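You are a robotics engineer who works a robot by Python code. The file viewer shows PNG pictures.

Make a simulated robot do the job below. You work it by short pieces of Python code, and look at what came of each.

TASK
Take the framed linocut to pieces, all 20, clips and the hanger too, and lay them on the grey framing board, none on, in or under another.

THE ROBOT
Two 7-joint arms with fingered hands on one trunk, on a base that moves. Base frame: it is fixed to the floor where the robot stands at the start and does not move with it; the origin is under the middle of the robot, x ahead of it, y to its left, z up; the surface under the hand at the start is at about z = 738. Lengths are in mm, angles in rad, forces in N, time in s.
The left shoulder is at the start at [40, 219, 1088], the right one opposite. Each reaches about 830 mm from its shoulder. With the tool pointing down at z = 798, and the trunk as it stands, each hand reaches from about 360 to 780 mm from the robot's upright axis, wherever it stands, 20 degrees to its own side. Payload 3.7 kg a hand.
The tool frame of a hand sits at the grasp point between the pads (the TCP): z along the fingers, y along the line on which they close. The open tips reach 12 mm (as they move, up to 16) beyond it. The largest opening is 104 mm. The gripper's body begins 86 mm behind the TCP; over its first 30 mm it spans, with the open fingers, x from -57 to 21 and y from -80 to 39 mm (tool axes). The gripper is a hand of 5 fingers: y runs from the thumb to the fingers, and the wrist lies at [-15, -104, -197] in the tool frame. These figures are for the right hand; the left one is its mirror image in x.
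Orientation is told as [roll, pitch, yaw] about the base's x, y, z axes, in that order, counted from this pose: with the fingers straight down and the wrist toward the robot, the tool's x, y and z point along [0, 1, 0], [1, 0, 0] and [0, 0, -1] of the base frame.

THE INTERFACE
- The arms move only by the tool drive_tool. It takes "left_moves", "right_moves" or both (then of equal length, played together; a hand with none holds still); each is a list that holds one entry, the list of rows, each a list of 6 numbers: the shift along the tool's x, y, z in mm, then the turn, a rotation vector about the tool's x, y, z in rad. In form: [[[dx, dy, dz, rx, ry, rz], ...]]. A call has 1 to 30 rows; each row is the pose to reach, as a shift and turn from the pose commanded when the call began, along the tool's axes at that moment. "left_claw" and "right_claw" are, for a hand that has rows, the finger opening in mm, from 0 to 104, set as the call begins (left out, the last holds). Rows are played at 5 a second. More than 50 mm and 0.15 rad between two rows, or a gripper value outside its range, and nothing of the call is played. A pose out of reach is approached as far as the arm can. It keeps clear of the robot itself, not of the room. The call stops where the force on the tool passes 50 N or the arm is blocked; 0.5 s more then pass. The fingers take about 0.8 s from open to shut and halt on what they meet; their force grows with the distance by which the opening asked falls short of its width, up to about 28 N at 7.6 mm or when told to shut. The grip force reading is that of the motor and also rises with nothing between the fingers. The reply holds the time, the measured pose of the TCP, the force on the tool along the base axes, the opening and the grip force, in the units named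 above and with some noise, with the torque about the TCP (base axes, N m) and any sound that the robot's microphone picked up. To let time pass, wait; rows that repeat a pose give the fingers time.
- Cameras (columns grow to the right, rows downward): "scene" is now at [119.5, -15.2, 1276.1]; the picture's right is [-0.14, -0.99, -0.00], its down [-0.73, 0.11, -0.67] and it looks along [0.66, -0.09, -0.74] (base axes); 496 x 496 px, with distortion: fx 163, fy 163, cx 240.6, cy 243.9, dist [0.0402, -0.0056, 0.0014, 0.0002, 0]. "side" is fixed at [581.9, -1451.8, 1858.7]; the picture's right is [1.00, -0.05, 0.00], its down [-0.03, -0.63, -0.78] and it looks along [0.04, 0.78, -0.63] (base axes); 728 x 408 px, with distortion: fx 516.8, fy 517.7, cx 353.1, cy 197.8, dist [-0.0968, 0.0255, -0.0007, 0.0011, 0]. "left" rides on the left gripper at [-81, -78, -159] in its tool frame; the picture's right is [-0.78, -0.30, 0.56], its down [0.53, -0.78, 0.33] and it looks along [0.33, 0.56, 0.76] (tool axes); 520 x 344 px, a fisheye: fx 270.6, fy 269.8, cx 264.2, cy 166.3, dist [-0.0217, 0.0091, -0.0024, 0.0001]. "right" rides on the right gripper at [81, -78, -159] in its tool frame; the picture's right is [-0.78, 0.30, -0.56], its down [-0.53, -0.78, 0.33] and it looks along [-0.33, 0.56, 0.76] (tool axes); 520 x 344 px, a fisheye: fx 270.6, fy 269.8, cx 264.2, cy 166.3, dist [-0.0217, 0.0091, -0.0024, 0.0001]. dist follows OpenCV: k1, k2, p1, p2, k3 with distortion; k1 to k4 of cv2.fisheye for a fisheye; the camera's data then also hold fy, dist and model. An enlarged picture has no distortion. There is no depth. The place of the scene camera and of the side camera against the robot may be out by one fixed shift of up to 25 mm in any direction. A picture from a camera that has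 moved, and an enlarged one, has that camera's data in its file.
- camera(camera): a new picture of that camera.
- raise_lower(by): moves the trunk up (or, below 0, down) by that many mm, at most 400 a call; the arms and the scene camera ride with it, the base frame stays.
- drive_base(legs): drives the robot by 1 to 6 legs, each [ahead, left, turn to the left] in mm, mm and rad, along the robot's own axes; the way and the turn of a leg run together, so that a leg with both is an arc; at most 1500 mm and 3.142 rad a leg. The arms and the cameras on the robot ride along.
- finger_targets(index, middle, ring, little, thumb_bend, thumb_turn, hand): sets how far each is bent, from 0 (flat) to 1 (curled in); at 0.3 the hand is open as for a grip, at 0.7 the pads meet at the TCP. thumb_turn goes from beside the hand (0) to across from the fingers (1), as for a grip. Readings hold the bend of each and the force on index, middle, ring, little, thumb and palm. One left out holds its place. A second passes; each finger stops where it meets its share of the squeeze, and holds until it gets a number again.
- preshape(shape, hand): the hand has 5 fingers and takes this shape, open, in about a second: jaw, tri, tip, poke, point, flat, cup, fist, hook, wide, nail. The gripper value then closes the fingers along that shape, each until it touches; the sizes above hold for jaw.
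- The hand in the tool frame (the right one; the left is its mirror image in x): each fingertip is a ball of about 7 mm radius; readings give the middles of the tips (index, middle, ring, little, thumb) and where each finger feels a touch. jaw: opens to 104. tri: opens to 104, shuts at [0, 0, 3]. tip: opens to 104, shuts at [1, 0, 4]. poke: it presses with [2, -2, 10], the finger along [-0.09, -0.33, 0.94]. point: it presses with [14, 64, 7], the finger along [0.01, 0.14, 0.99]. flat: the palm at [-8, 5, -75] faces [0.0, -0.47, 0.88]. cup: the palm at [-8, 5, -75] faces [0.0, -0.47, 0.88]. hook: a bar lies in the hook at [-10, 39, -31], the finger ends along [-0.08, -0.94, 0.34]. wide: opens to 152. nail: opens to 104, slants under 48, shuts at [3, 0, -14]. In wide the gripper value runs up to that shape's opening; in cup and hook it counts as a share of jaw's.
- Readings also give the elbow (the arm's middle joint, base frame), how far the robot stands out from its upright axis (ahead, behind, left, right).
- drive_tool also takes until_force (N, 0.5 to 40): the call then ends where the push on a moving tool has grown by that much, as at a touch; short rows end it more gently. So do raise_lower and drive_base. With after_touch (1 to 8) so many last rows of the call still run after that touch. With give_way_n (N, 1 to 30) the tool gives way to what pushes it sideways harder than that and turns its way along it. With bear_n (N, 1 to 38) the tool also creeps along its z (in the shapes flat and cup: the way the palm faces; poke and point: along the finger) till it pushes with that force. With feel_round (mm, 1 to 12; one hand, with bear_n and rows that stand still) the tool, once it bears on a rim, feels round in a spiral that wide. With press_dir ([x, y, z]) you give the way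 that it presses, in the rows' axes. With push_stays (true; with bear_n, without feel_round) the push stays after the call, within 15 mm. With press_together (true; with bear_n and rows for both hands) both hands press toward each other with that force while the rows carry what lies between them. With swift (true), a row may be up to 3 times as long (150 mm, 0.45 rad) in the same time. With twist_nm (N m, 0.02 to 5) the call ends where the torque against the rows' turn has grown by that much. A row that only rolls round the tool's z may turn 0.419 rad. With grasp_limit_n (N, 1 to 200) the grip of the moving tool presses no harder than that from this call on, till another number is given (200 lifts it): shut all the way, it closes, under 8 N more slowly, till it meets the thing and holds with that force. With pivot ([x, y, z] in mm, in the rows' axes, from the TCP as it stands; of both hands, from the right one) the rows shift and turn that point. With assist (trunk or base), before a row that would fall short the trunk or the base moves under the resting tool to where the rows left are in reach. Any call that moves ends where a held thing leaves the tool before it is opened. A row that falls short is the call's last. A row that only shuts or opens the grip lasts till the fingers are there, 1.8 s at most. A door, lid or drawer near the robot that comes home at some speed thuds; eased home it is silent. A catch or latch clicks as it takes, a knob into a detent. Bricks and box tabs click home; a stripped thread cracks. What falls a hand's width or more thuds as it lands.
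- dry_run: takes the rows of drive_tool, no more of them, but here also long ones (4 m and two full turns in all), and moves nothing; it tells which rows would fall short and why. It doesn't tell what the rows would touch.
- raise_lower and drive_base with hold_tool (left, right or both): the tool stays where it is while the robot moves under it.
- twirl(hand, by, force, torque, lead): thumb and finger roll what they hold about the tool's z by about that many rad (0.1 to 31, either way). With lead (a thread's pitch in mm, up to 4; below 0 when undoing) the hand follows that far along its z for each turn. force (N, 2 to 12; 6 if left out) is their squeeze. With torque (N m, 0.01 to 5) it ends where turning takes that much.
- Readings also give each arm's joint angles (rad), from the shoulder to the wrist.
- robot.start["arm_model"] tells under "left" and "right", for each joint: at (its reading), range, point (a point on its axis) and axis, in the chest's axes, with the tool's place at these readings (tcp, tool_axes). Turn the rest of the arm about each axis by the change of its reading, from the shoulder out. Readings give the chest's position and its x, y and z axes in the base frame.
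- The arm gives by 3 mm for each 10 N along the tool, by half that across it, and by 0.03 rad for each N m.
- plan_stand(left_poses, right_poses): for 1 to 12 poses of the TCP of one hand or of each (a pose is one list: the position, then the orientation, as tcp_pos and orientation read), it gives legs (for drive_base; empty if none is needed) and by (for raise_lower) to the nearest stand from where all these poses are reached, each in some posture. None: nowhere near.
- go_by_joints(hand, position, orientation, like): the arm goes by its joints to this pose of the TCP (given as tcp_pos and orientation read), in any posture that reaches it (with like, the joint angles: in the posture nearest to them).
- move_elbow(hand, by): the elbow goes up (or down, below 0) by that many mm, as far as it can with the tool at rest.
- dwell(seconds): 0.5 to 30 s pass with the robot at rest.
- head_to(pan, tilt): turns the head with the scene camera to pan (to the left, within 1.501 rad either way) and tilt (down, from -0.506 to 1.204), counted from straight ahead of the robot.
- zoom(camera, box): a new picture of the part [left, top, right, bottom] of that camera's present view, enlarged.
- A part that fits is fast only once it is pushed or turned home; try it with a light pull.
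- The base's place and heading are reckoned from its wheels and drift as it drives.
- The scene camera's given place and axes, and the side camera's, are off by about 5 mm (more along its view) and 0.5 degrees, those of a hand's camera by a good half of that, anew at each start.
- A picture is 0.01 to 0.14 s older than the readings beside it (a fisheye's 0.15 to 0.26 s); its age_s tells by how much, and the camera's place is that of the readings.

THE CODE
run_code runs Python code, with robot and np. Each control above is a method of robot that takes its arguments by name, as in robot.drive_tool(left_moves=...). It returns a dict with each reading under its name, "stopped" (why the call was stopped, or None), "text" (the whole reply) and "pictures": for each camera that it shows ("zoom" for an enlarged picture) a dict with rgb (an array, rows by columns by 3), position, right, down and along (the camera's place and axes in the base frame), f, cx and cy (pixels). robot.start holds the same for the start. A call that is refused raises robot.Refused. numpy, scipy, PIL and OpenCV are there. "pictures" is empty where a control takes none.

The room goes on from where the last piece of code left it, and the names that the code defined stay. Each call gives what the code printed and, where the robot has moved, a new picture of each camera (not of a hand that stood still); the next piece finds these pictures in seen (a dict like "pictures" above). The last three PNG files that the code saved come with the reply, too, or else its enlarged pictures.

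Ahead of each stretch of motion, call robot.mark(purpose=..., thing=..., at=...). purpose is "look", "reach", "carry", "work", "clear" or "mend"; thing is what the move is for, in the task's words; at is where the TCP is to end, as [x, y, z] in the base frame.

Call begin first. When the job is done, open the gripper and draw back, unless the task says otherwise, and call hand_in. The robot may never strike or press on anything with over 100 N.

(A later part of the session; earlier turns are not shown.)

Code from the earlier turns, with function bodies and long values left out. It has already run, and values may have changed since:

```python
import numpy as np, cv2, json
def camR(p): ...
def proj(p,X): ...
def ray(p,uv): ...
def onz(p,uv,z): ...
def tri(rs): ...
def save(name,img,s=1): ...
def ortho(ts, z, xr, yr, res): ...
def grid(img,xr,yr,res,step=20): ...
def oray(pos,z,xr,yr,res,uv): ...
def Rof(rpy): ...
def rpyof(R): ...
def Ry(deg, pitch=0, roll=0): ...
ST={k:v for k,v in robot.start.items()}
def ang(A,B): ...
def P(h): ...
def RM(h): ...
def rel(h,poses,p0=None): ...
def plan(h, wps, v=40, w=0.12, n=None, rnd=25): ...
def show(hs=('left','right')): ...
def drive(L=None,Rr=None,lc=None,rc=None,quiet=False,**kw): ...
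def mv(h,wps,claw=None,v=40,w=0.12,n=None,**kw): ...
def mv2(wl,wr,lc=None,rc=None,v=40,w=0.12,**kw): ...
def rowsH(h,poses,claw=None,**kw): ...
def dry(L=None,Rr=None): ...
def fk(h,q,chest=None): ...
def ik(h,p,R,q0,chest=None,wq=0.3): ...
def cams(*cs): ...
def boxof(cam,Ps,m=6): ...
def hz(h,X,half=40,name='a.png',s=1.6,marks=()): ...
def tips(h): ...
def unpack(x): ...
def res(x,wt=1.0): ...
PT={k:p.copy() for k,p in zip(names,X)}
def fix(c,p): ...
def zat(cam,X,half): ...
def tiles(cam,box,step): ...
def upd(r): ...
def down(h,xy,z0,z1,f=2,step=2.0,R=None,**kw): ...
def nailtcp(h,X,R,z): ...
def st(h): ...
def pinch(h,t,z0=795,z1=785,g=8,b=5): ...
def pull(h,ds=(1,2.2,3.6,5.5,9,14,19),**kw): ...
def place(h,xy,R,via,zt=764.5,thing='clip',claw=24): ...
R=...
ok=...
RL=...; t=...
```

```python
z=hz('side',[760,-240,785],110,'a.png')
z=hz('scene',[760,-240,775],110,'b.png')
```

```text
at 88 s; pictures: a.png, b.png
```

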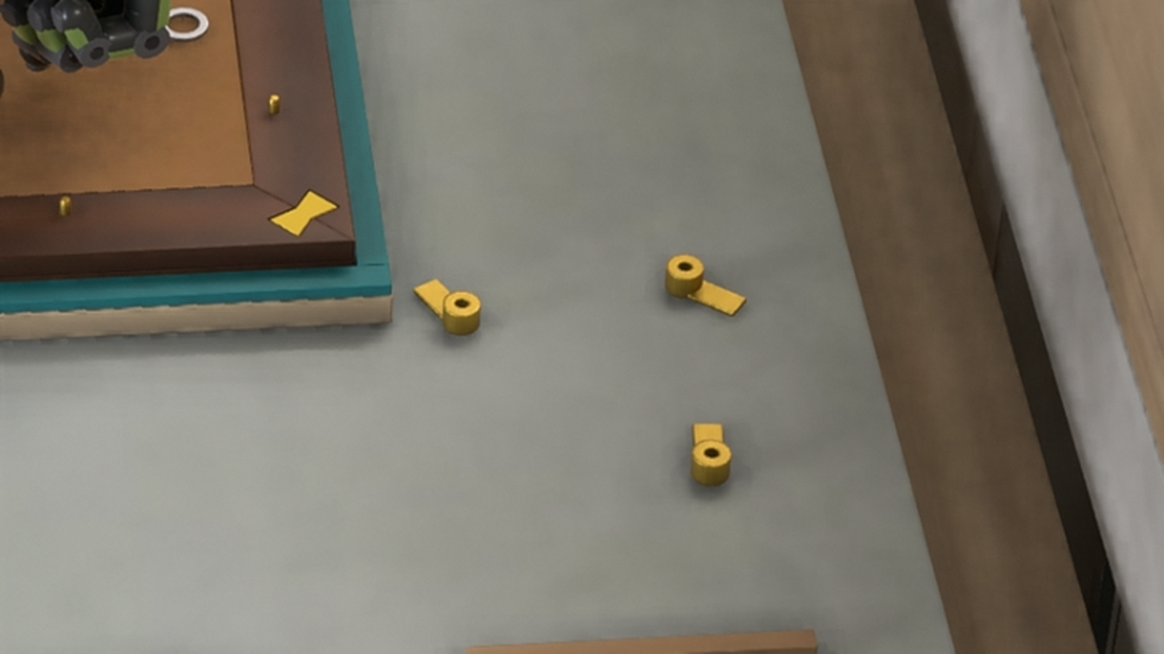

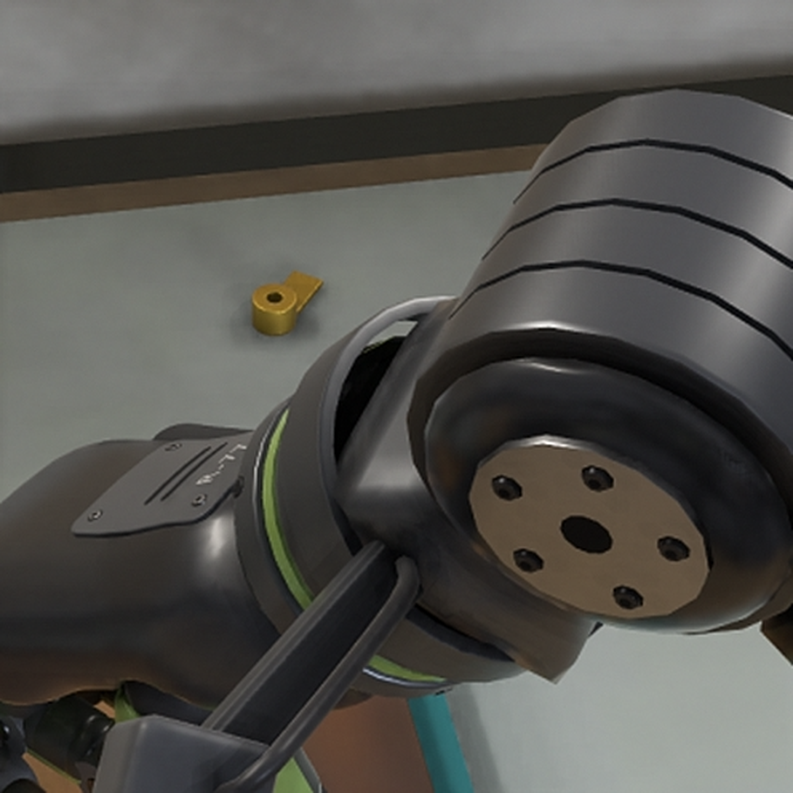

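```python
robot.mark(purpose='work',thing='hold the framed linocut down',at=[572,-140,790])
r=down('right',(572,-140),795,785,f=3,quiet=True)
r=rowsH('right',[(P('right'),None)]*3,bear_n=10,push_stays=True); st('right')
robot.mark(purpose='reach',thing='left clip',at=t.tolist())
t=nailtcp('left',PT['cL']+[0.8,-0.3,0],RL,790)
r=pinch('left',t); show('right')
if 8<ST['left_opening']<14:
    robot.mark(purpose='work',thing='pull the left clip off its pin',at=(t+[0,0,19]).tolist())
    r=pull('left',grasp_limit_n=9)
z=hz('left',PT['cL']+[0,0,8],35); z2=hz('right',PT['cL']+[0,0,8],35,'b.png')
```

```text
t 90.4 stopped None ["right joints allow a turn about the tool's z of: [1.222, -3.142]"]
  right p [ 571.4 -140.3  788.5] rpy° [-0.1 -0.5 45. ] F [-0.6, -0.2, 11.0] open 15.6 grip 0.1 ff [5.9, 0.0, 0.0, 0.0, 3.5, 0.0]
  tips [2.8, 14.1, -14.6] [2.9, -14.9, -16.8] z [803.21 805.18] touch [[5.8, 17.3, -8.4], None, None, None, [1.7, -15.2, -8.6]] mean [-0.21, -0.07, 6.65]
  left p [588.2   7.5 791.4] rpy° [  0.2   0.1 -10. ] F [0.0, 0.0, 1.4] open 24.3 grip 0.1 ff [1.1, 0.0, 0.1, 0.0, 0.0, 0.0]
t 93.7 stopped None ["left joints allow a turn about the tool's z of: [3.665, -2.094]"]
  left p [587.9   7.  791.4] rpy° [  0.2   0.1 -10. ] F [0.4, -0.5, 1.7] open 9.5 grip 7.5 ff [6.2, 0.0, 0.0, 0.1, 4.2, 0.1]
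  tips [-4.2, 9.3, -13.4] [-2.7, -14.8, -15.4] z [804.78 806.81] touch [[-2.2, 4.8, -9.1], None, None, None, [-2.7, -9.7, -16.2]] mean [0.97, -0.25, 1.16]
  right p [ 572.4 -141.   790.2] rpy° [-0.1 -0.6 45. ] F [-1.7, -0.4, 9.4] open 15.0 grip 0.1 ff [8.0, 0.0, 0.0, 0.1, 0.9, 0.1]
t 95.6 stopped None ["left joints allow a turn about the tool's z of: [3.665, -2.094]", 'heard: pop']
  left p [585.7   8.7 810.1] rpy° [  0.2   0.1 -10. ] F [-0.2, 0.1, -0.4] open 6.7 grip 9.2 ff [8.7, 0.0, 0.0, 0.1, 8.7, 0.0]
  tips [-2.9, 8.4, -13.1] [-2.0, -12.5, -14.8] z [823.18 824.91] touch [[-2.1, 4.5, -9.7], None, None, None, [-1.9, -8.3, -11.9]] mean None
at 96 s; pictures: scene, right, left, side, a.png, b.png
```

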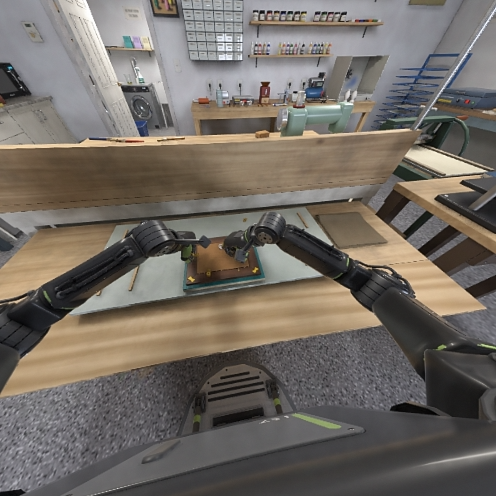

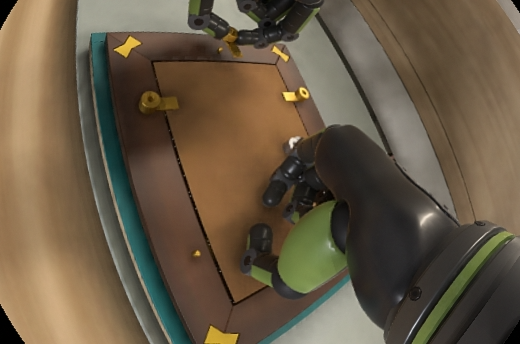

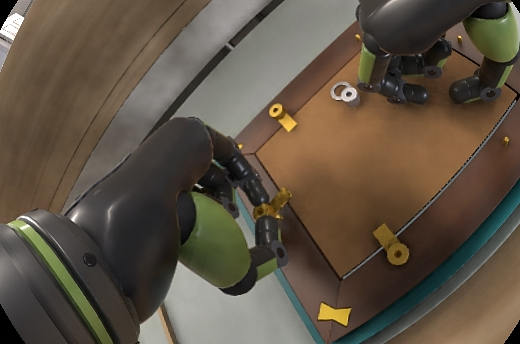

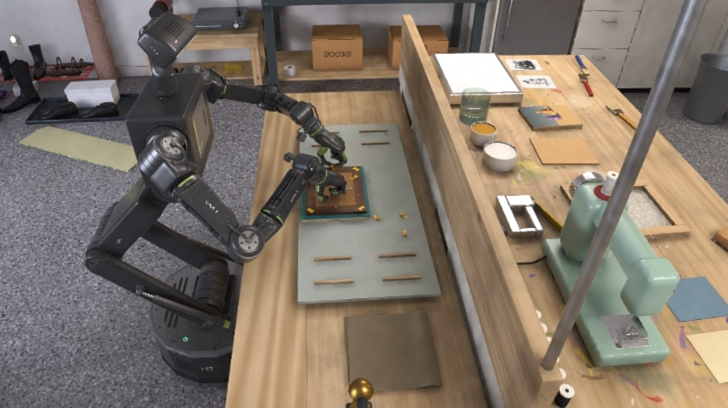

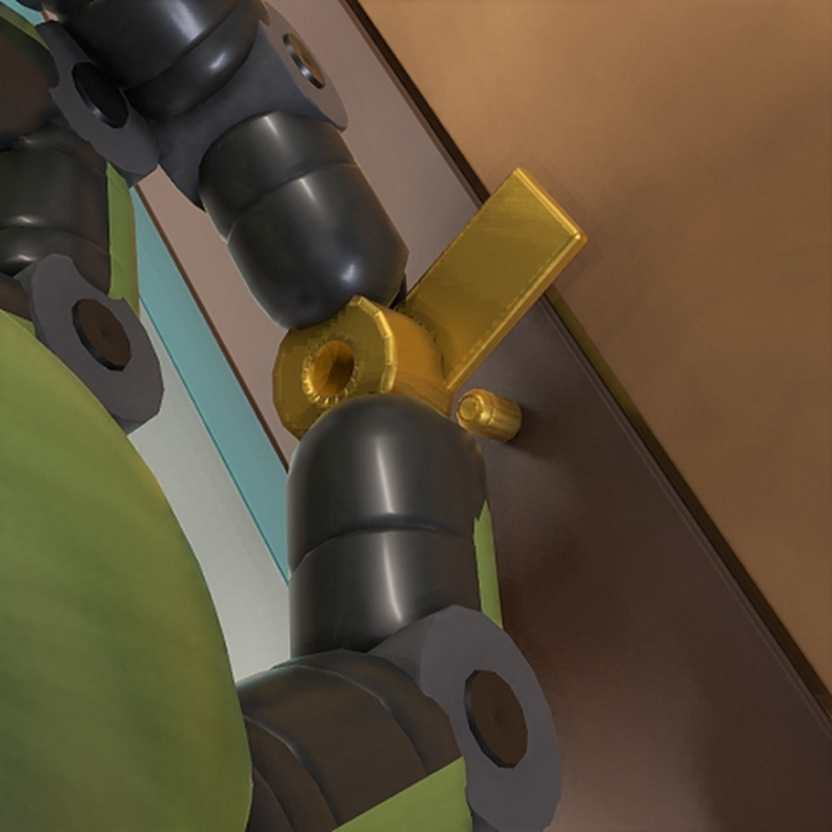

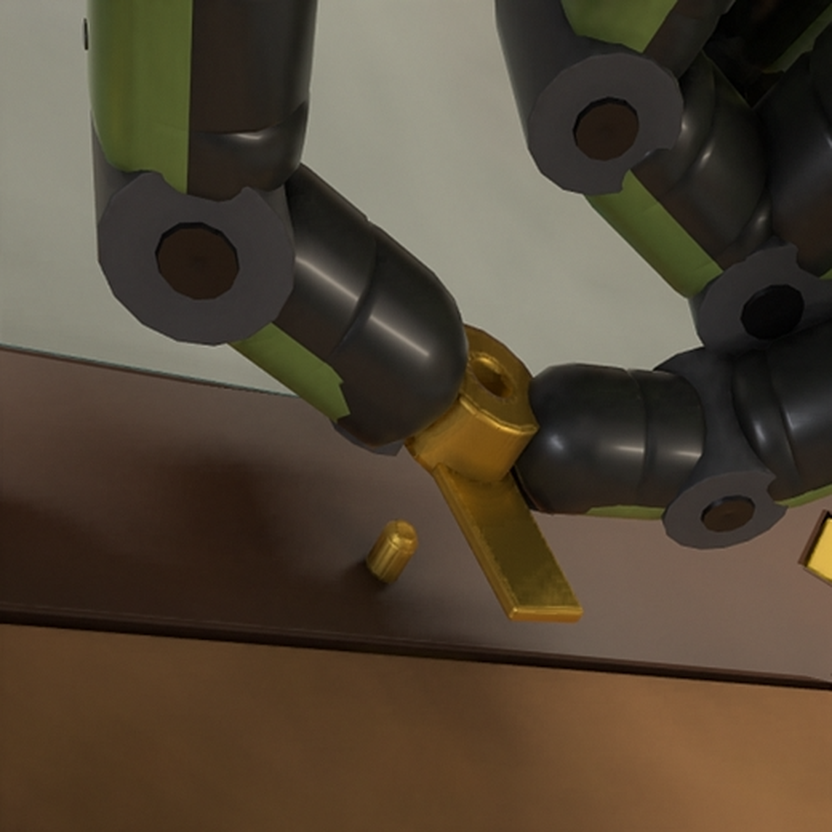

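```python
ok=place('left',(798,78),Ry(-10),[([620,25,815],None),([775,72,803],None)],thing='left clip')
z=hz('left',[796,70,778],50,'c.png')
if ok:
    RL=Ry(-78); t=nailtcp('left',PT['cFL'],RL,790)
    robot.mark(purpose='reach',thing='far left clip',at=t.tolist())
    r=mv('left',[(t+[15,30,30],Ry(-72)),(t+[0,0,16],RL)],claw=24)
    show('right'); print(tips('left')[[0,4]].mean(0),PT['cFL'])
    z=hz('left',PT['cFL'],30,marks=[PT['cFL'],tips('left')[0],tips('left')[4]])
    z2=hz('right',PT['cFL'],30,'b.png',marks=[PT['cFL'],tips('left')[0],tips('left')[4]])
```

```text
left p [797.3  77.3 777.5] rpy° [  0.2   0.2 -10. ] F [-0.7, 0.6, -0.1] open 6.7 grip 9.1 ff [8.8, 0.0, 0.0, 0.1, 8.6, 0.0]
  left p [799.8  76.8 765.1] rpy° [  0.2   0.1 -10. ] F [-0.1, 0.3, 1.1] open 6.7 grip 9.0 ff [8.8, 0.0, 0.0, 0.1, 8.5, 0.0]
t 104.4 stopped None ["left joints allow a turn about the tool's z of: [0.698, -3.142]"]
  left p [663.6 -44.  804.3] rpy° [  0.2   0.5 -78.3] F [0.8, 0.2, -0.3] open 24.3 grip 0.1 ff [0.0, 0.0, 0.1, 0.0, 0.0, 0.0]
  right p [ 572.3 -141.2  790.5] rpy° [-0.1 -0.6 45. ] F [-2.5, -0.6, 9.3] open 14.6 grip 0.2 ff [9.1, 0.0, 0.0, 0.1, 0.5, 0.1]
[661.73 -43.65 818.25] [660.71 -43.18 806.95]
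at 104 s; pictures: scene, left, side, c.png, a.png, b.png
```

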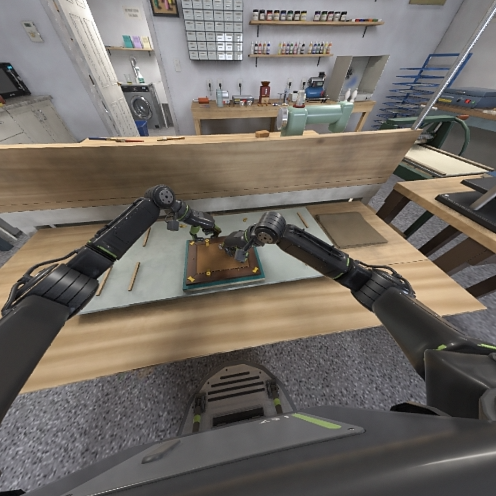

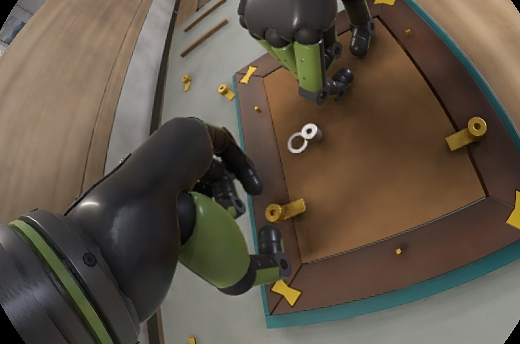

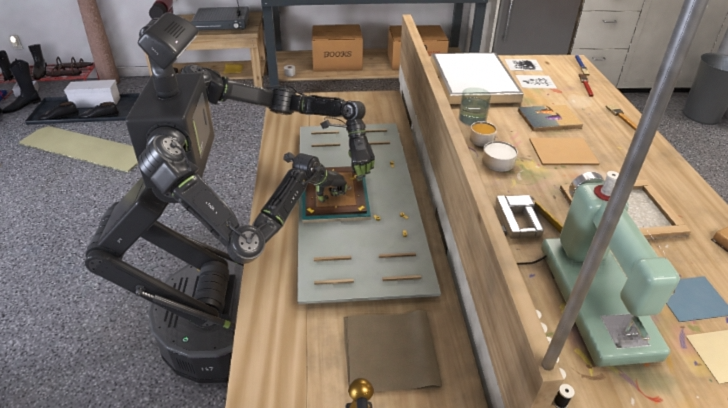

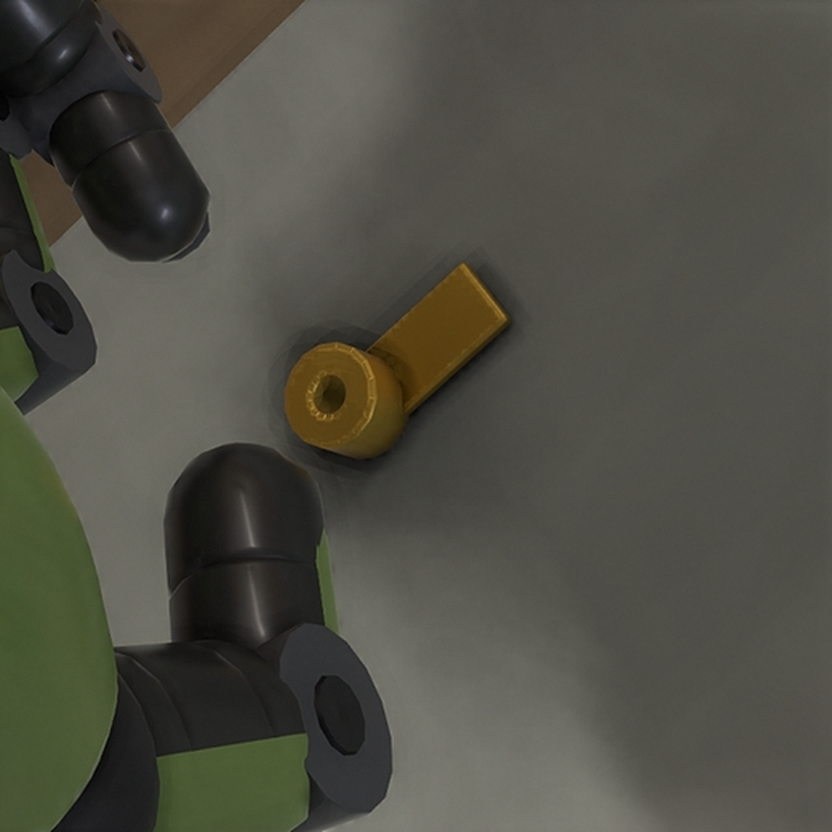

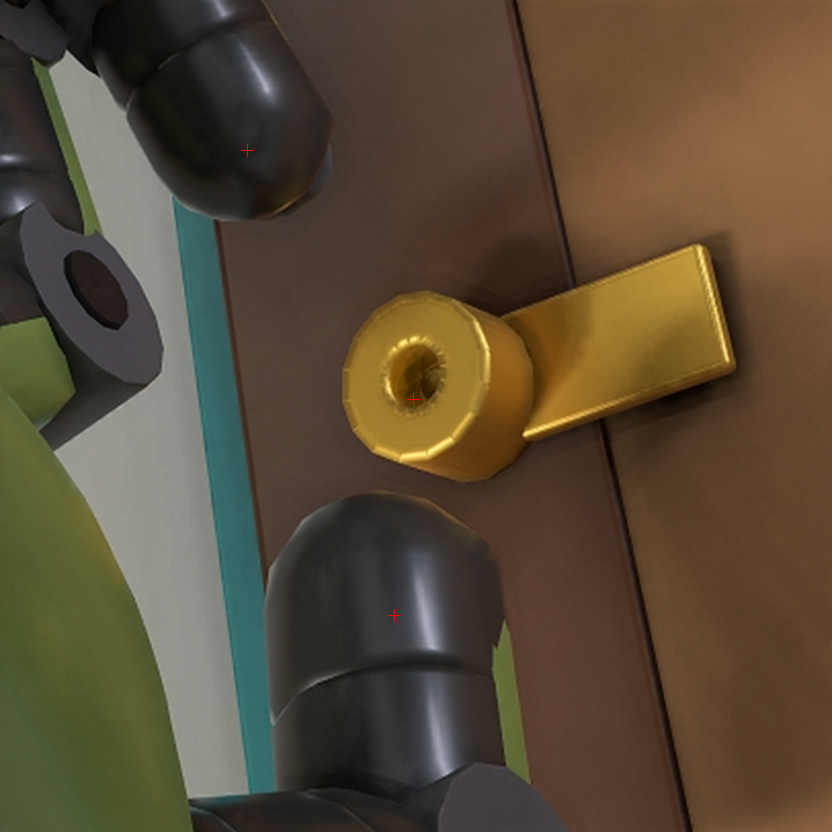

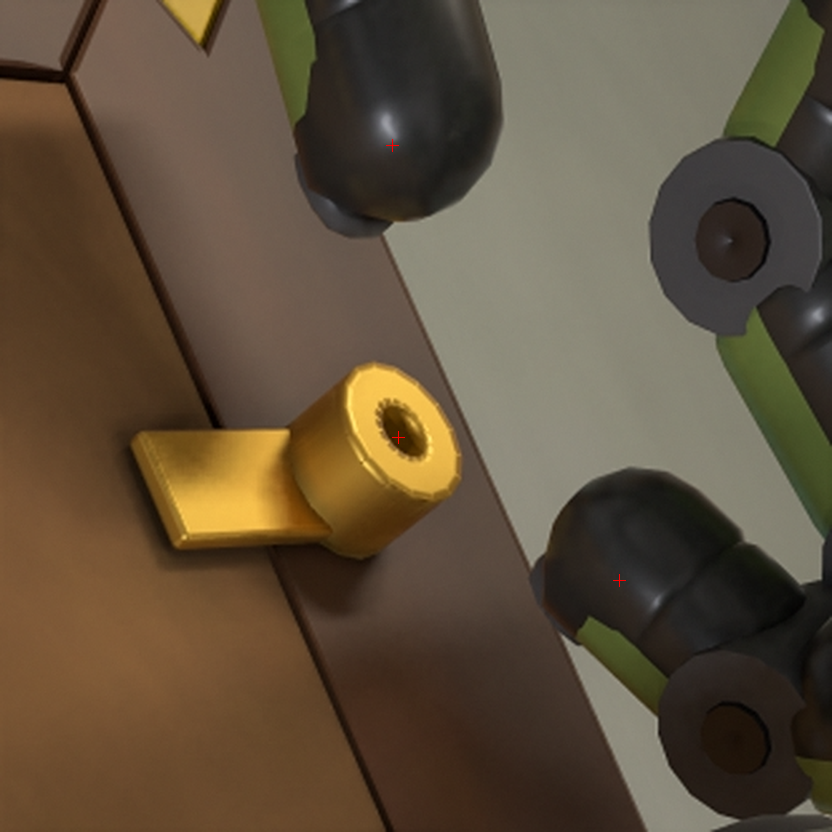

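```python
t=nailtcp('left',PT['cFL']+[0.2,-0.7,0],RL,790)
r=pinch('left',t); ok=False
if 8<ST['left_opening']<14:
    robot.mark(purpose='work',thing='pull the far left clip off its pin',at=(t+[0,0,19]).tolist())
    r=pull('left',grasp_limit_n=9)
    if 5.5<ST['left_opening']<12 and ST['left_finger forces'][0]>2 and 'pop' in r['text']:
        ok=place('left',(797,22),Ry(-5),[([690,-20,812],Ry(-60)),([775,15,802],Ry(-12))],thing='far left clip')
z=hz('left',P('left')-[0,0,20],60,'c.png')
if ok:
    RL=Ry(-70); t=nailtcp('left',PT['cNL'],RL,790)
    robot.mark(purpose='reach',thing='near left clip',at=t.tolist())
    r=mv('left',[([700,40,822],Ry(-20)),([540,10,822],Ry(-64)),(t+[0,0,16],RL)],claw=24)
    show('right'); print(tips('left')[[0,4]].mean(0),PT['cNL'])
    z=hz('left',PT['cNL'],30,marks=[PT['cNL'],tips('left')[0],tips('left')[4]])
    z2=hz('right',PT['cNL'],30,'b.png',marks=[PT['cNL'],tips('left')[0],tips('left')[4]])
```

```text
left p [664.8 -45.1 791.4] rpy° [  0.2   0.3 -78.2] F [1.4, -0.8, 1.6] open 24.3 grip 0.1 ff [1.1, 0.0, 0.1, 0.1, 0.0, 0.1]
t 107.5 stopped None ["left joints allow a turn about the tool's z of: [0.698, -3.142]"]
  left p [663.  -44.2 790.8] rpy° [  0.2   0.3 -78.2] F [0.7, -1.9, 1.6] open 8.8 grip 7.6 ff [7.3, 0.0, 0.1, 0.0, 4.8, 0.0]
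  tips [-3.7, 9.9, -13.5] [-3.6, -12.4, -15.9] z [804.24 806.75] touch [[-4.0, 7.3, -11.6], None, None, None, [-2.2, -8.2, -15.1]] mean [0.25, -0.76, 1.65]
t 109.5 stopped None ["left joints allow a turn about the tool's z of: [0.698, -3.142]", 'heard: pop']
  left p [662.2 -43.4 807.9] rpy° [  0.2   0.3 -78.2] F [-0.3, 0.5, -0.2] open 6.9 grip 9.2 ff [7.7, 0.0, 0.1, 0.0, 7.5, 0.0]
  tips [-2.8, 10.6, -13.4] [-3.6, -12.4, -15.9] z [821.23 823.86] touch [[-2.4, 5.2, -12.7], None, None, None, [-1.2, -6.7, -13.5]] mean None
  left p [799.2  23.  778.4] rpy° [ 0.3 -0.1 -5.1] F [-0.7, 0.1, -0.1] open 7.0 grip 8.9 ff [8.0, 0.0, 0.0, 0.0, 7.8, 0.0]
  left p [796.1  20.2 762.7] rpy° [ 0.3 -0.1 -5.1] F [-0.3, -0.8, 0.0] open 7.4 grip 9.4 ff [8.5, 0.0, 0.0, 0.1, 8.4, 0.0]
t 119.3 stopped None ["left joints allow a turn about the tool's z of: [2.967, -2.618]"]
  left p [513.  -45.6 806.5] rpy° [  0.2   0.2 -70.3] F [0.5, 0.1, 0.2] open 25.1 grip 0.2 ff [0.0, 0.0, 0.1, 0.0, 0.0, 0.0]
  right p [ 571.1 -140.4  790.5] rpy° [-0.1 -0.7 45. ] F [-0.9, -1.4, 8.9] open 15.1 grip 0.1 ff [9.5, 0.0, 0.0, 0.1, 0.0, 0.1]
[511.02 -46.03 820.84] [511.32 -47.1  806.89]
at 119 s; pictures: scene, left, side, c.png, a.png, b.png
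```

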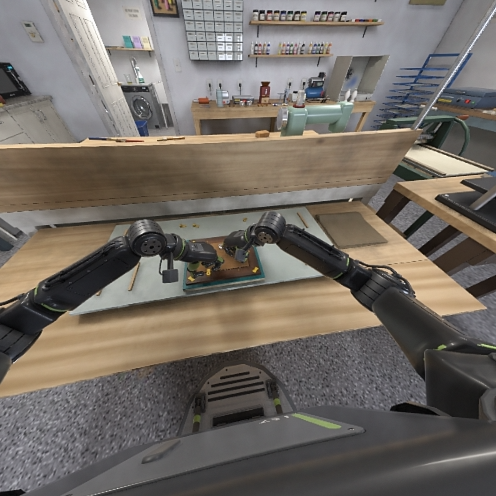

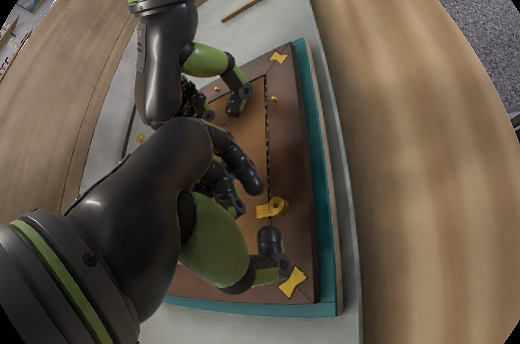

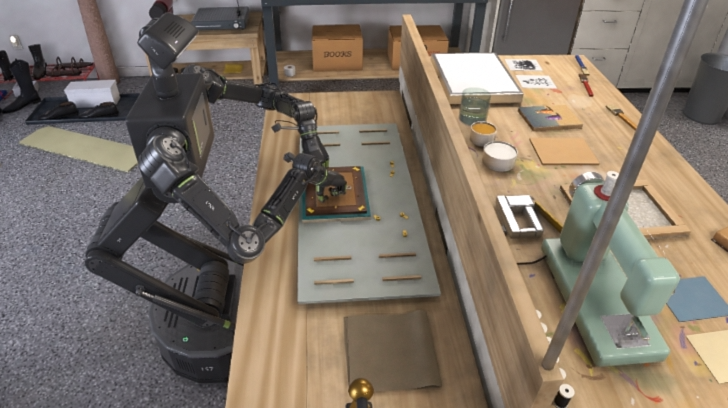

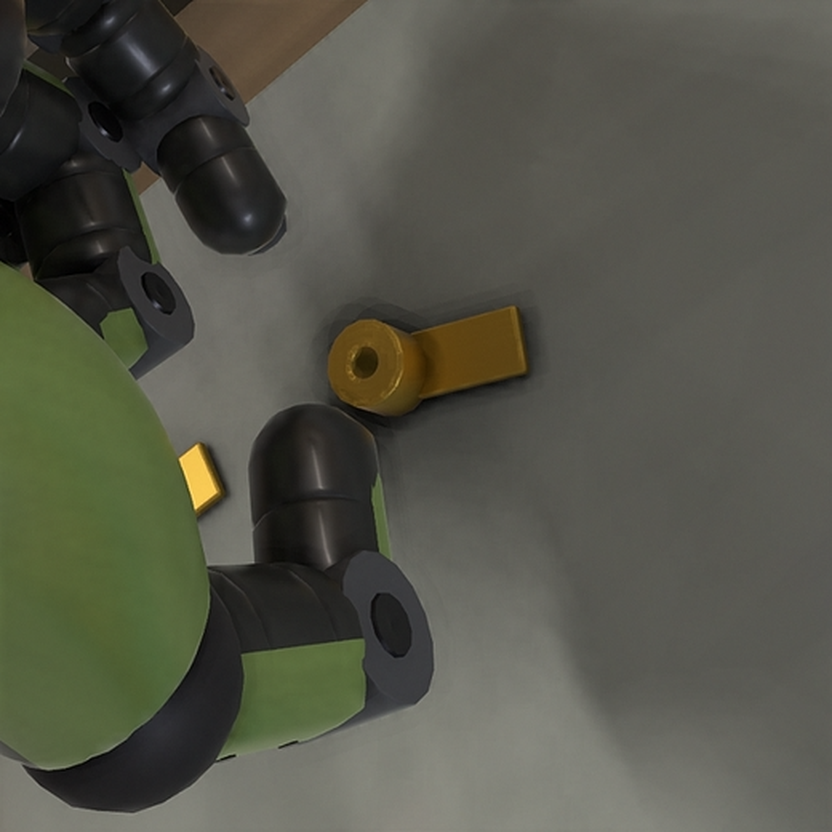

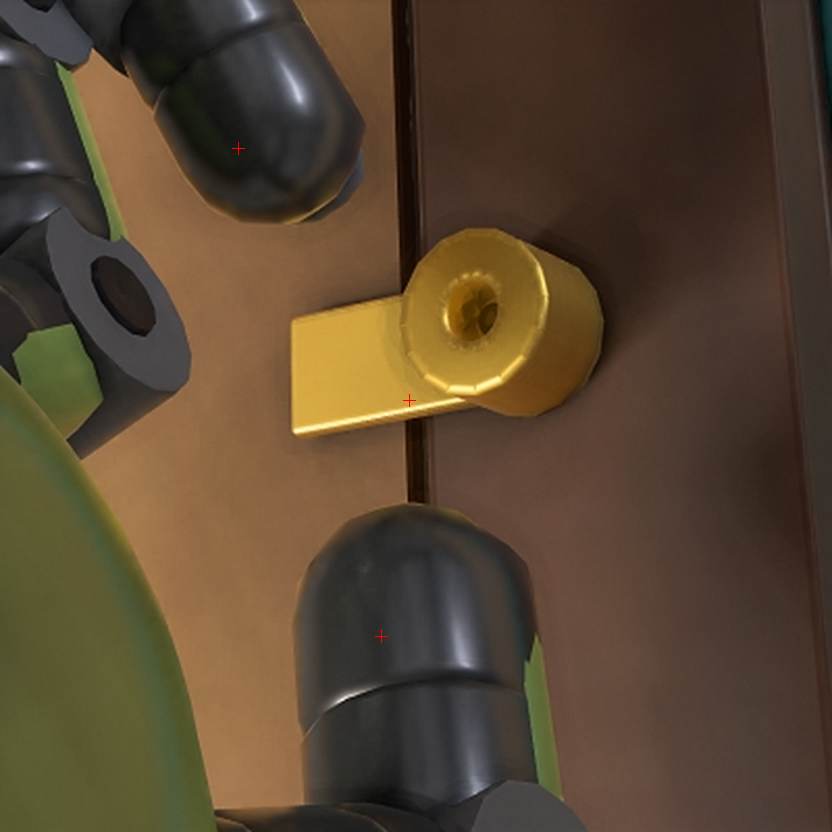

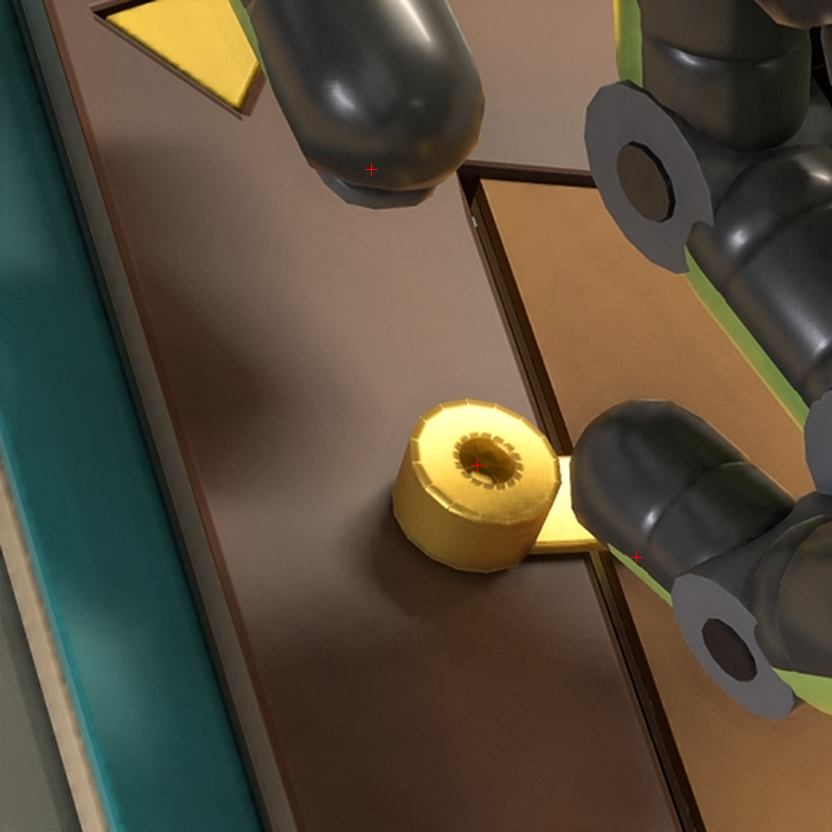

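```python
t=nailtcp('left',PT['cNL']+[0.3,-0.5,0],RL,790)
r=pinch('left',t); ok=False
z=hz('left',PT['cNL'],30,'a.png')
if 8<ST['left_opening']<14:
    robot.mark(purpose='work',thing='pull the near left clip off its pin',at=(t+[0,0,19]).tolist())
    r=pull('left',grasp_limit_n=9)
    if 5.5<ST['left_opening']<12 and ST['left_finger forces'][0]>2 and 'pop' in r['text']:
        ok=place('left',(797,124),Ry(-12),[([535,0,817],Ry(-62)),([640,75,815],Ry(-38)),([770,120,803],Ry(-14))],thing='near left clip')
z=hz('left',P('left')-[0,30,20],70,'c.png')
z=hz('side',[700,-80,785],260,'b.png')
```

```text
left p [514.  -47.9 791.8] rpy° [  0.1   0.1 -70.2] F [0.0, 1.0, 2.0] open 24.0 grip 0.1 ff [1.2, 0.1, 0.0, 0.0, 0.0, 0.1]
t 123.5 stopped None ["left joints allow a turn about the tool's z of: [2.967, -1.571]"]
  left p [515.8 -47.7 791.5] rpy° [  0.1  -0.1 -70.1] F [-0.3, -0.6, 5.7] open 8.9 grip 8.7 ff [11.8, 0.0, 0.0, 0.0, 6.9, 0.0]
  tips [-3.2, 9.9, -13.5] [-2.8, -13.3, -15.1] z [805.   806.58] touch [[-3.3, 8.6, -7.5], None, None, None, [-2.0, -9.3, -14.7]] mean [1.1, -0.79, 5.06]
t 125.4 stopped None ["left joints allow a turn about the tool's z of: [2.967, -2.793]", 'heard: pop']
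  left p [515.3 -47.2 808.2] rpy° [  0.2   0.2 -70.2] F [-0.4, -0.3, -0.8] open 7.2 grip 8.8 ff [7.7, 0.1, 0.0, 0.0, 8.0, 0.0]
  tips [-4.7, 10.3, -13.3] [-3.2, -13.1, -15.3] z [821.44 823.54] touch [[-1.7, 4.6, -10.6], None, None, None, [-2.8, -8.4, -12.3]] mean None
  left p [796.9 125.7 778. ] rpy° [  0.2   0.1 -12. ] F [-0.1, -0.2, -0.3] open 6.8 grip 9.0 ff [7.8, 0.1, 0.0, 0.2, 7.9, 0.1]
  left p [797.6 122.2 765. ] rpy° [  0.2   0.1 -12. ] F [0.1, 0.4, 1.0] open 7.4 grip 9.1 ff [8.1, 0.1, 0.1, 0.0, 8.2, 0.0]
at 132 s; pictures: scene, left, side, a.png, c.png, b.png
```

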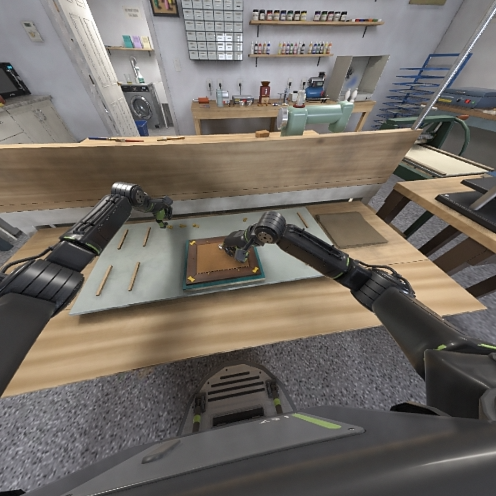

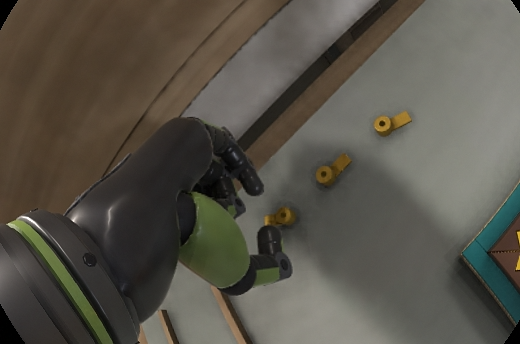

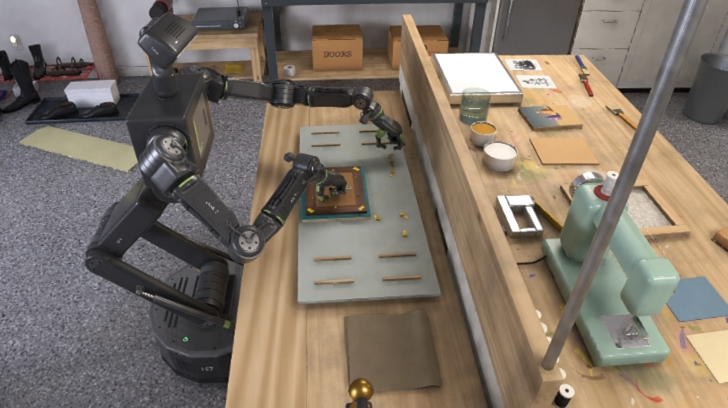

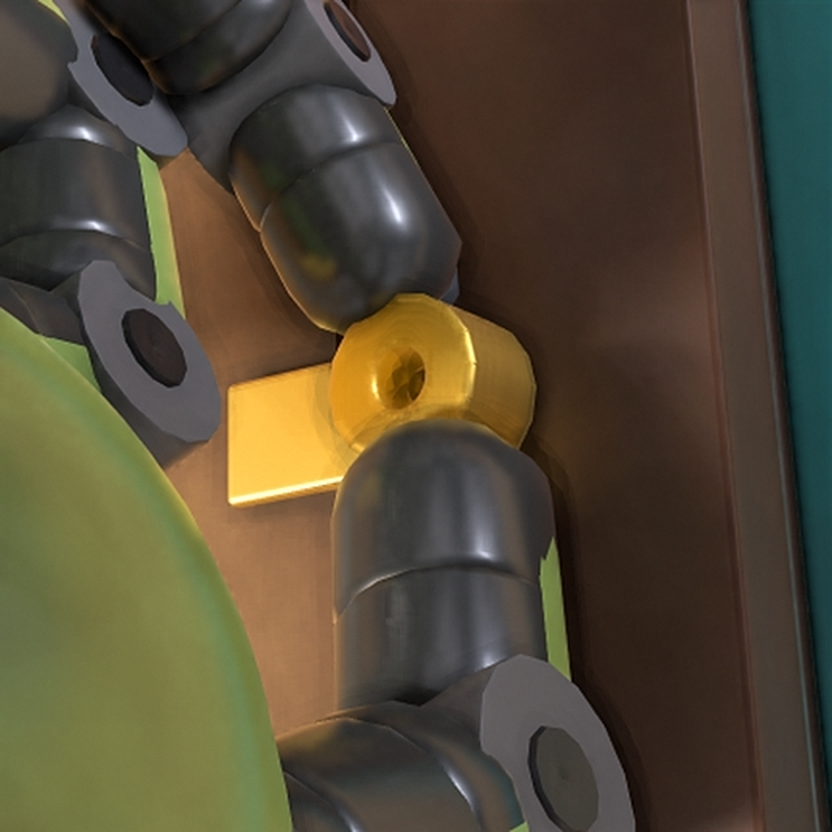

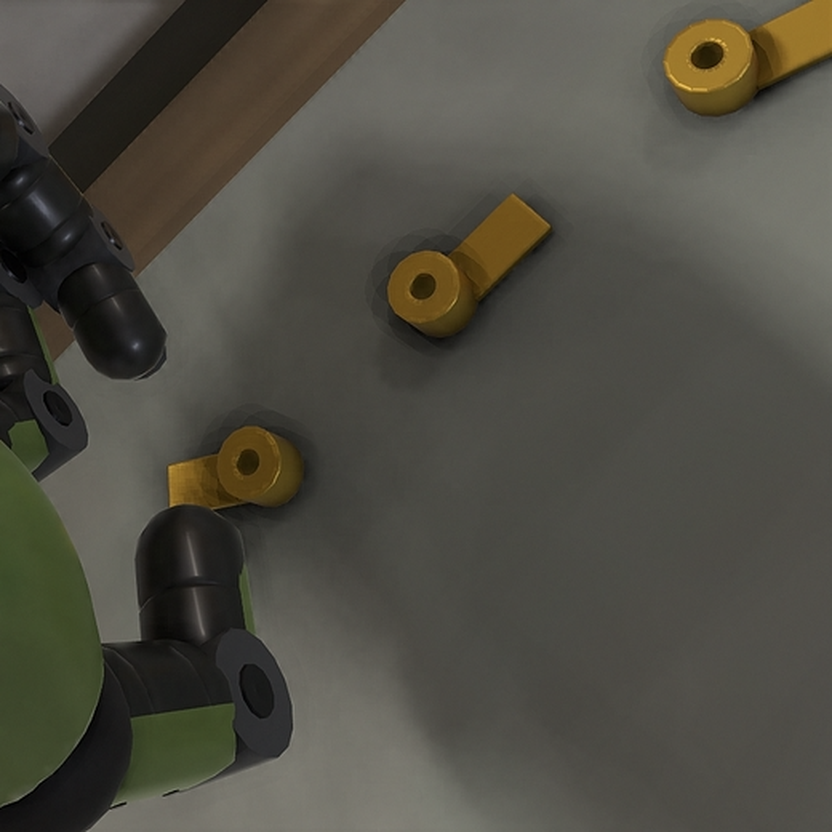

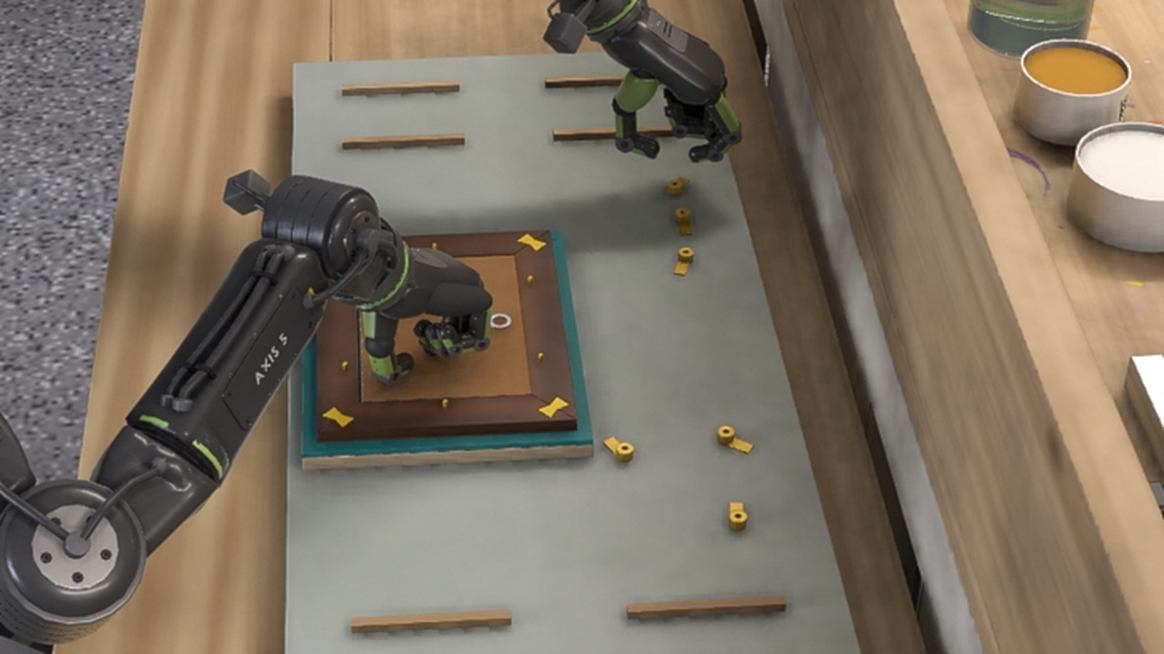

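```python
R=Ry(3,pitch=-3); print(R.round(2))
t=nailtcp('right',PT['han'],R,790)
robot.mark(purpose='reach',thing='back board by its hanger',at=t.tolist())
r=mv('right',[([574,-139,808],None),(t+[-3,-4,22],Ry(8)),(t+[0,0,16],R)],claw=24,quiet=True)
r=rowsH('right',[(t+[0,0,14],R),(t+[0,0,13.5],R)]); st('right')
z=hz('right',PT['han'],30,marks=[PT['han'],tips('right')[0],tips('right')[4]])
z2=hz('side',PT['han'],40,'b.png',marks=[PT['han'],tips('right')[0],tips('right')[4]])
print(dry(Rr=[([700,-100,830],R),([808,-104,790],R),([808,-104,768],R)]))
```

```text
[[-0.05  1.    0.05]
 [ 1.    0.05  0.  ]
 [-0.    0.05 -1.  ]]
t 135.1 stopped None ["right joints allow a turn about the tool's z of: [0.873, -2.618]"]
  right p [619.6 -99.2 802.6] rpy° [-0.2 -2.9  3. ] F [-0.5, -0.3, 0.9] open 27.4 grip 0.3 ff [0.1, 0.0, 0.0, 0.0, 0.0, 0.0]
  tips [2.4, 19.8, -13.0] [3.4, -20.1, -14.5] z [816.59 816.05] touch None mean None
every row is in reach
right fingertips at the last pose, as now bent (base frame): [[827.0, -100.0, 782.0], [802.0, -113.0, 814.0], [800.0, -129.0, 822.0], [799.0, -141.0, 829.0], [787.0, -102.0, 782.0]]
at 135 s; pictures: scene, right, side, a.png, b.png
```

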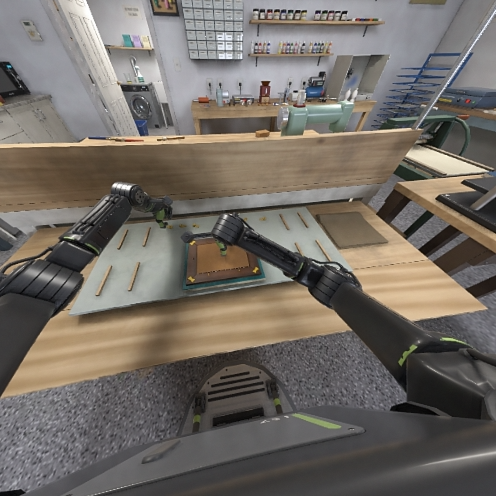

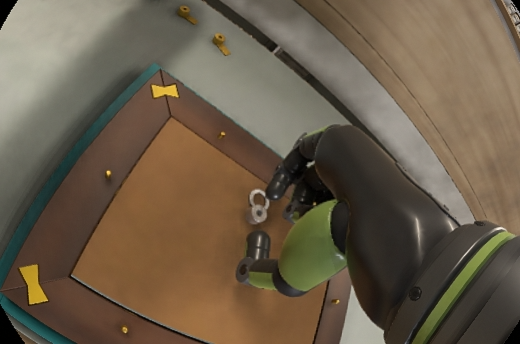

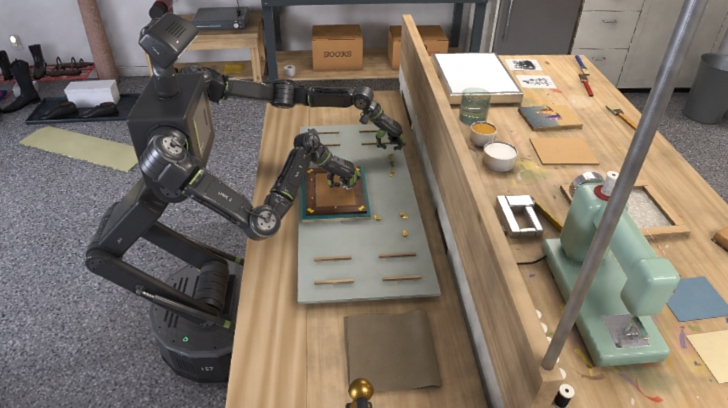

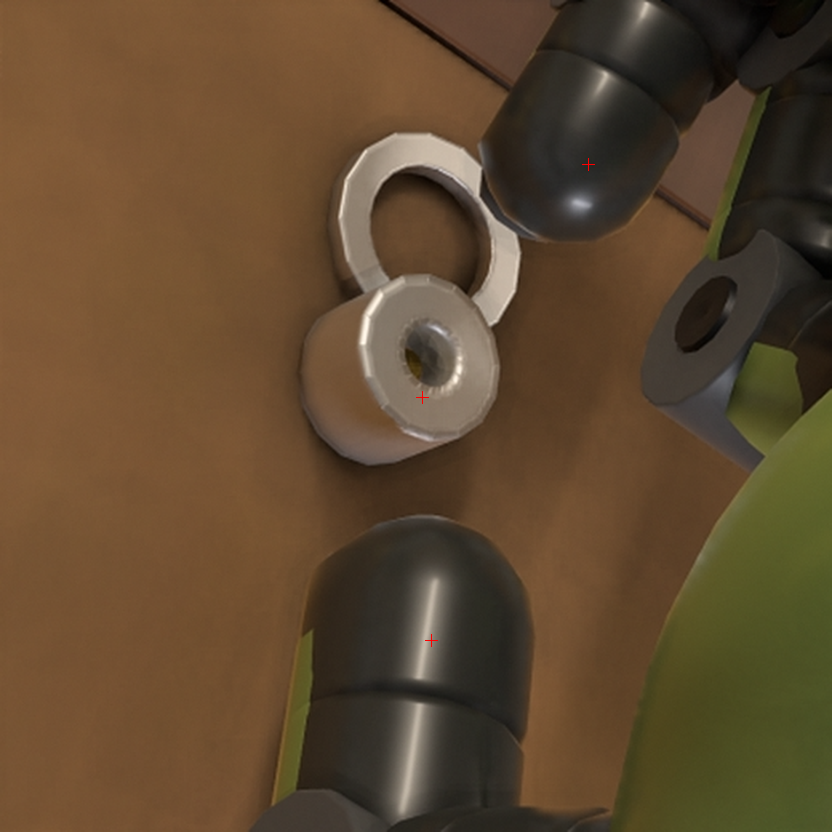

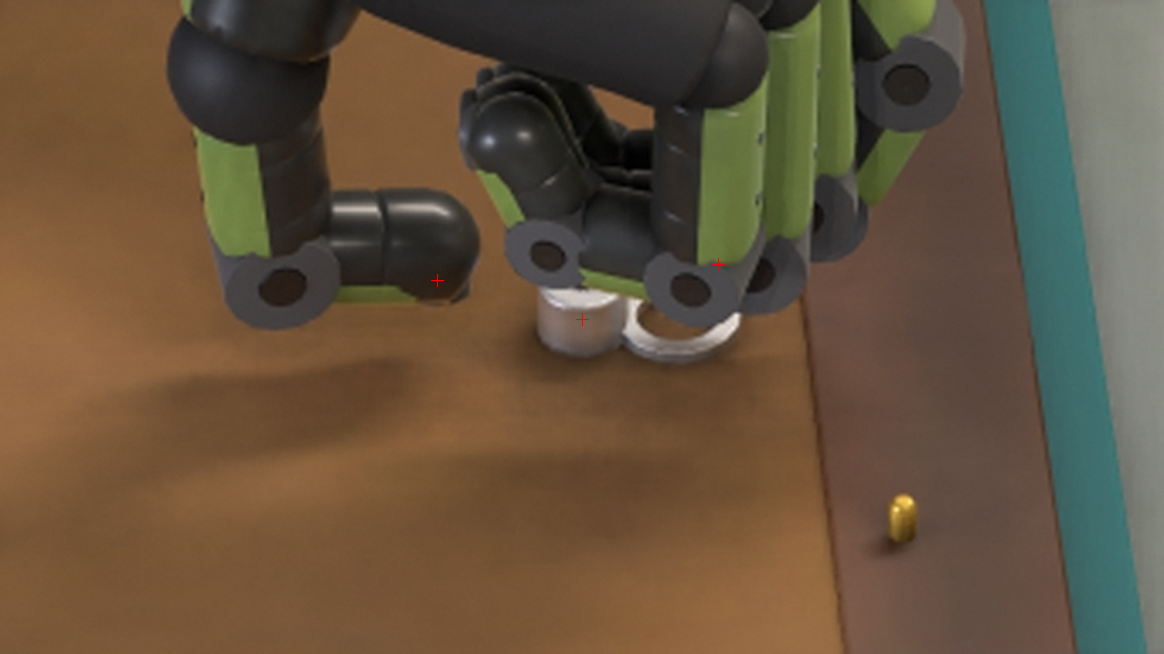

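```python
def px(z,uv,s=1.6): return ((uv[0]+.5)/s-.5,(uv[1]+.5)/s-.5)
H=onz(z,px(z,(430,357)),806.4); print(H)
mid=np.array([2.9,-0.8,-14.0]); off=R@mid
t=np.array([H[0]-off[0],H[1]-off[1],790]); print(t)
r=pinch('right',t,z0=796,g=9,b=5)
z=hz('right',H,30,marks=[H,tips('right')[0],tips('right')[4]])
z2=hz('side',H,40,'b.png'); z3=hz('left',H,50,'c.png')
```

```text
[622.51 -93.81 806.4 ]
[624.19 -96.63 790.  ]
  right p [623.5 -95.2 791. ] rpy° [-0.2 -3.   3. ] F [0.2, -0.2, 1.5] open 24.4 grip 0.1 ff [1.9, 0.0, 0.1, 0.0, 0.0, 0.0]
t 138.3 stopped None ["right joints allow a turn about the tool's z of: [0.873, -2.443]"]
  right p [625.2 -96.3 791.8] rpy° [ 0. -3.  3.] F [-0.3, 1.0, 3.7] open 10.4 grip 7.4 ff [4.5, 0.0, 0.0, 0.0, 3.1, 0.0]
  tips [4.7, 7.0, -12.7] [3.1, -18.9, -15.0] z [804.85 805.78] touch [[3.2, 6.7, -8.7], None, None, None, [2.1, -17.1, -11.1]] mean [0.91, -0.02, 3.53]
Traceback (most recent call last):
  File "code39", line 8, in <module>
    z2=hz('side',H,40,'b.png'); z3=hz('left',H,50,'c.png')
                                   ~~^^^^^^^^^^^^^^^^^^^^^
  File "code13", line 7, in hz
    cams(h); z=zat(h,X,half); im=Image.fromarray(z['rgb']).resize((int(z['rgb'].shape[1]*s),int(z['rgb'].shape[0]*s)),Image.LANCZOS); d=ImageDraw.Draw(im)
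               ~~~^^^^^^^^^^
  File "code16", line 9, in zat
    def zat(cam,X,half): return fix(cam,_zat(cam,X,half,{cam:fix(cam,CAM[cam])}))
                                        ~~~~^^^^^^^^^^^^^^^^^^^^^^^^^^^^^^^^^^^^
  File "code5", line 9, in zat
    r=robot.zoom(camera=cam,box=[int(round(v)) for v in box])
Refused: 559 is not a number from 0 to 520
at 138 s; pictures: scene, right, side, a.png, b.png
```

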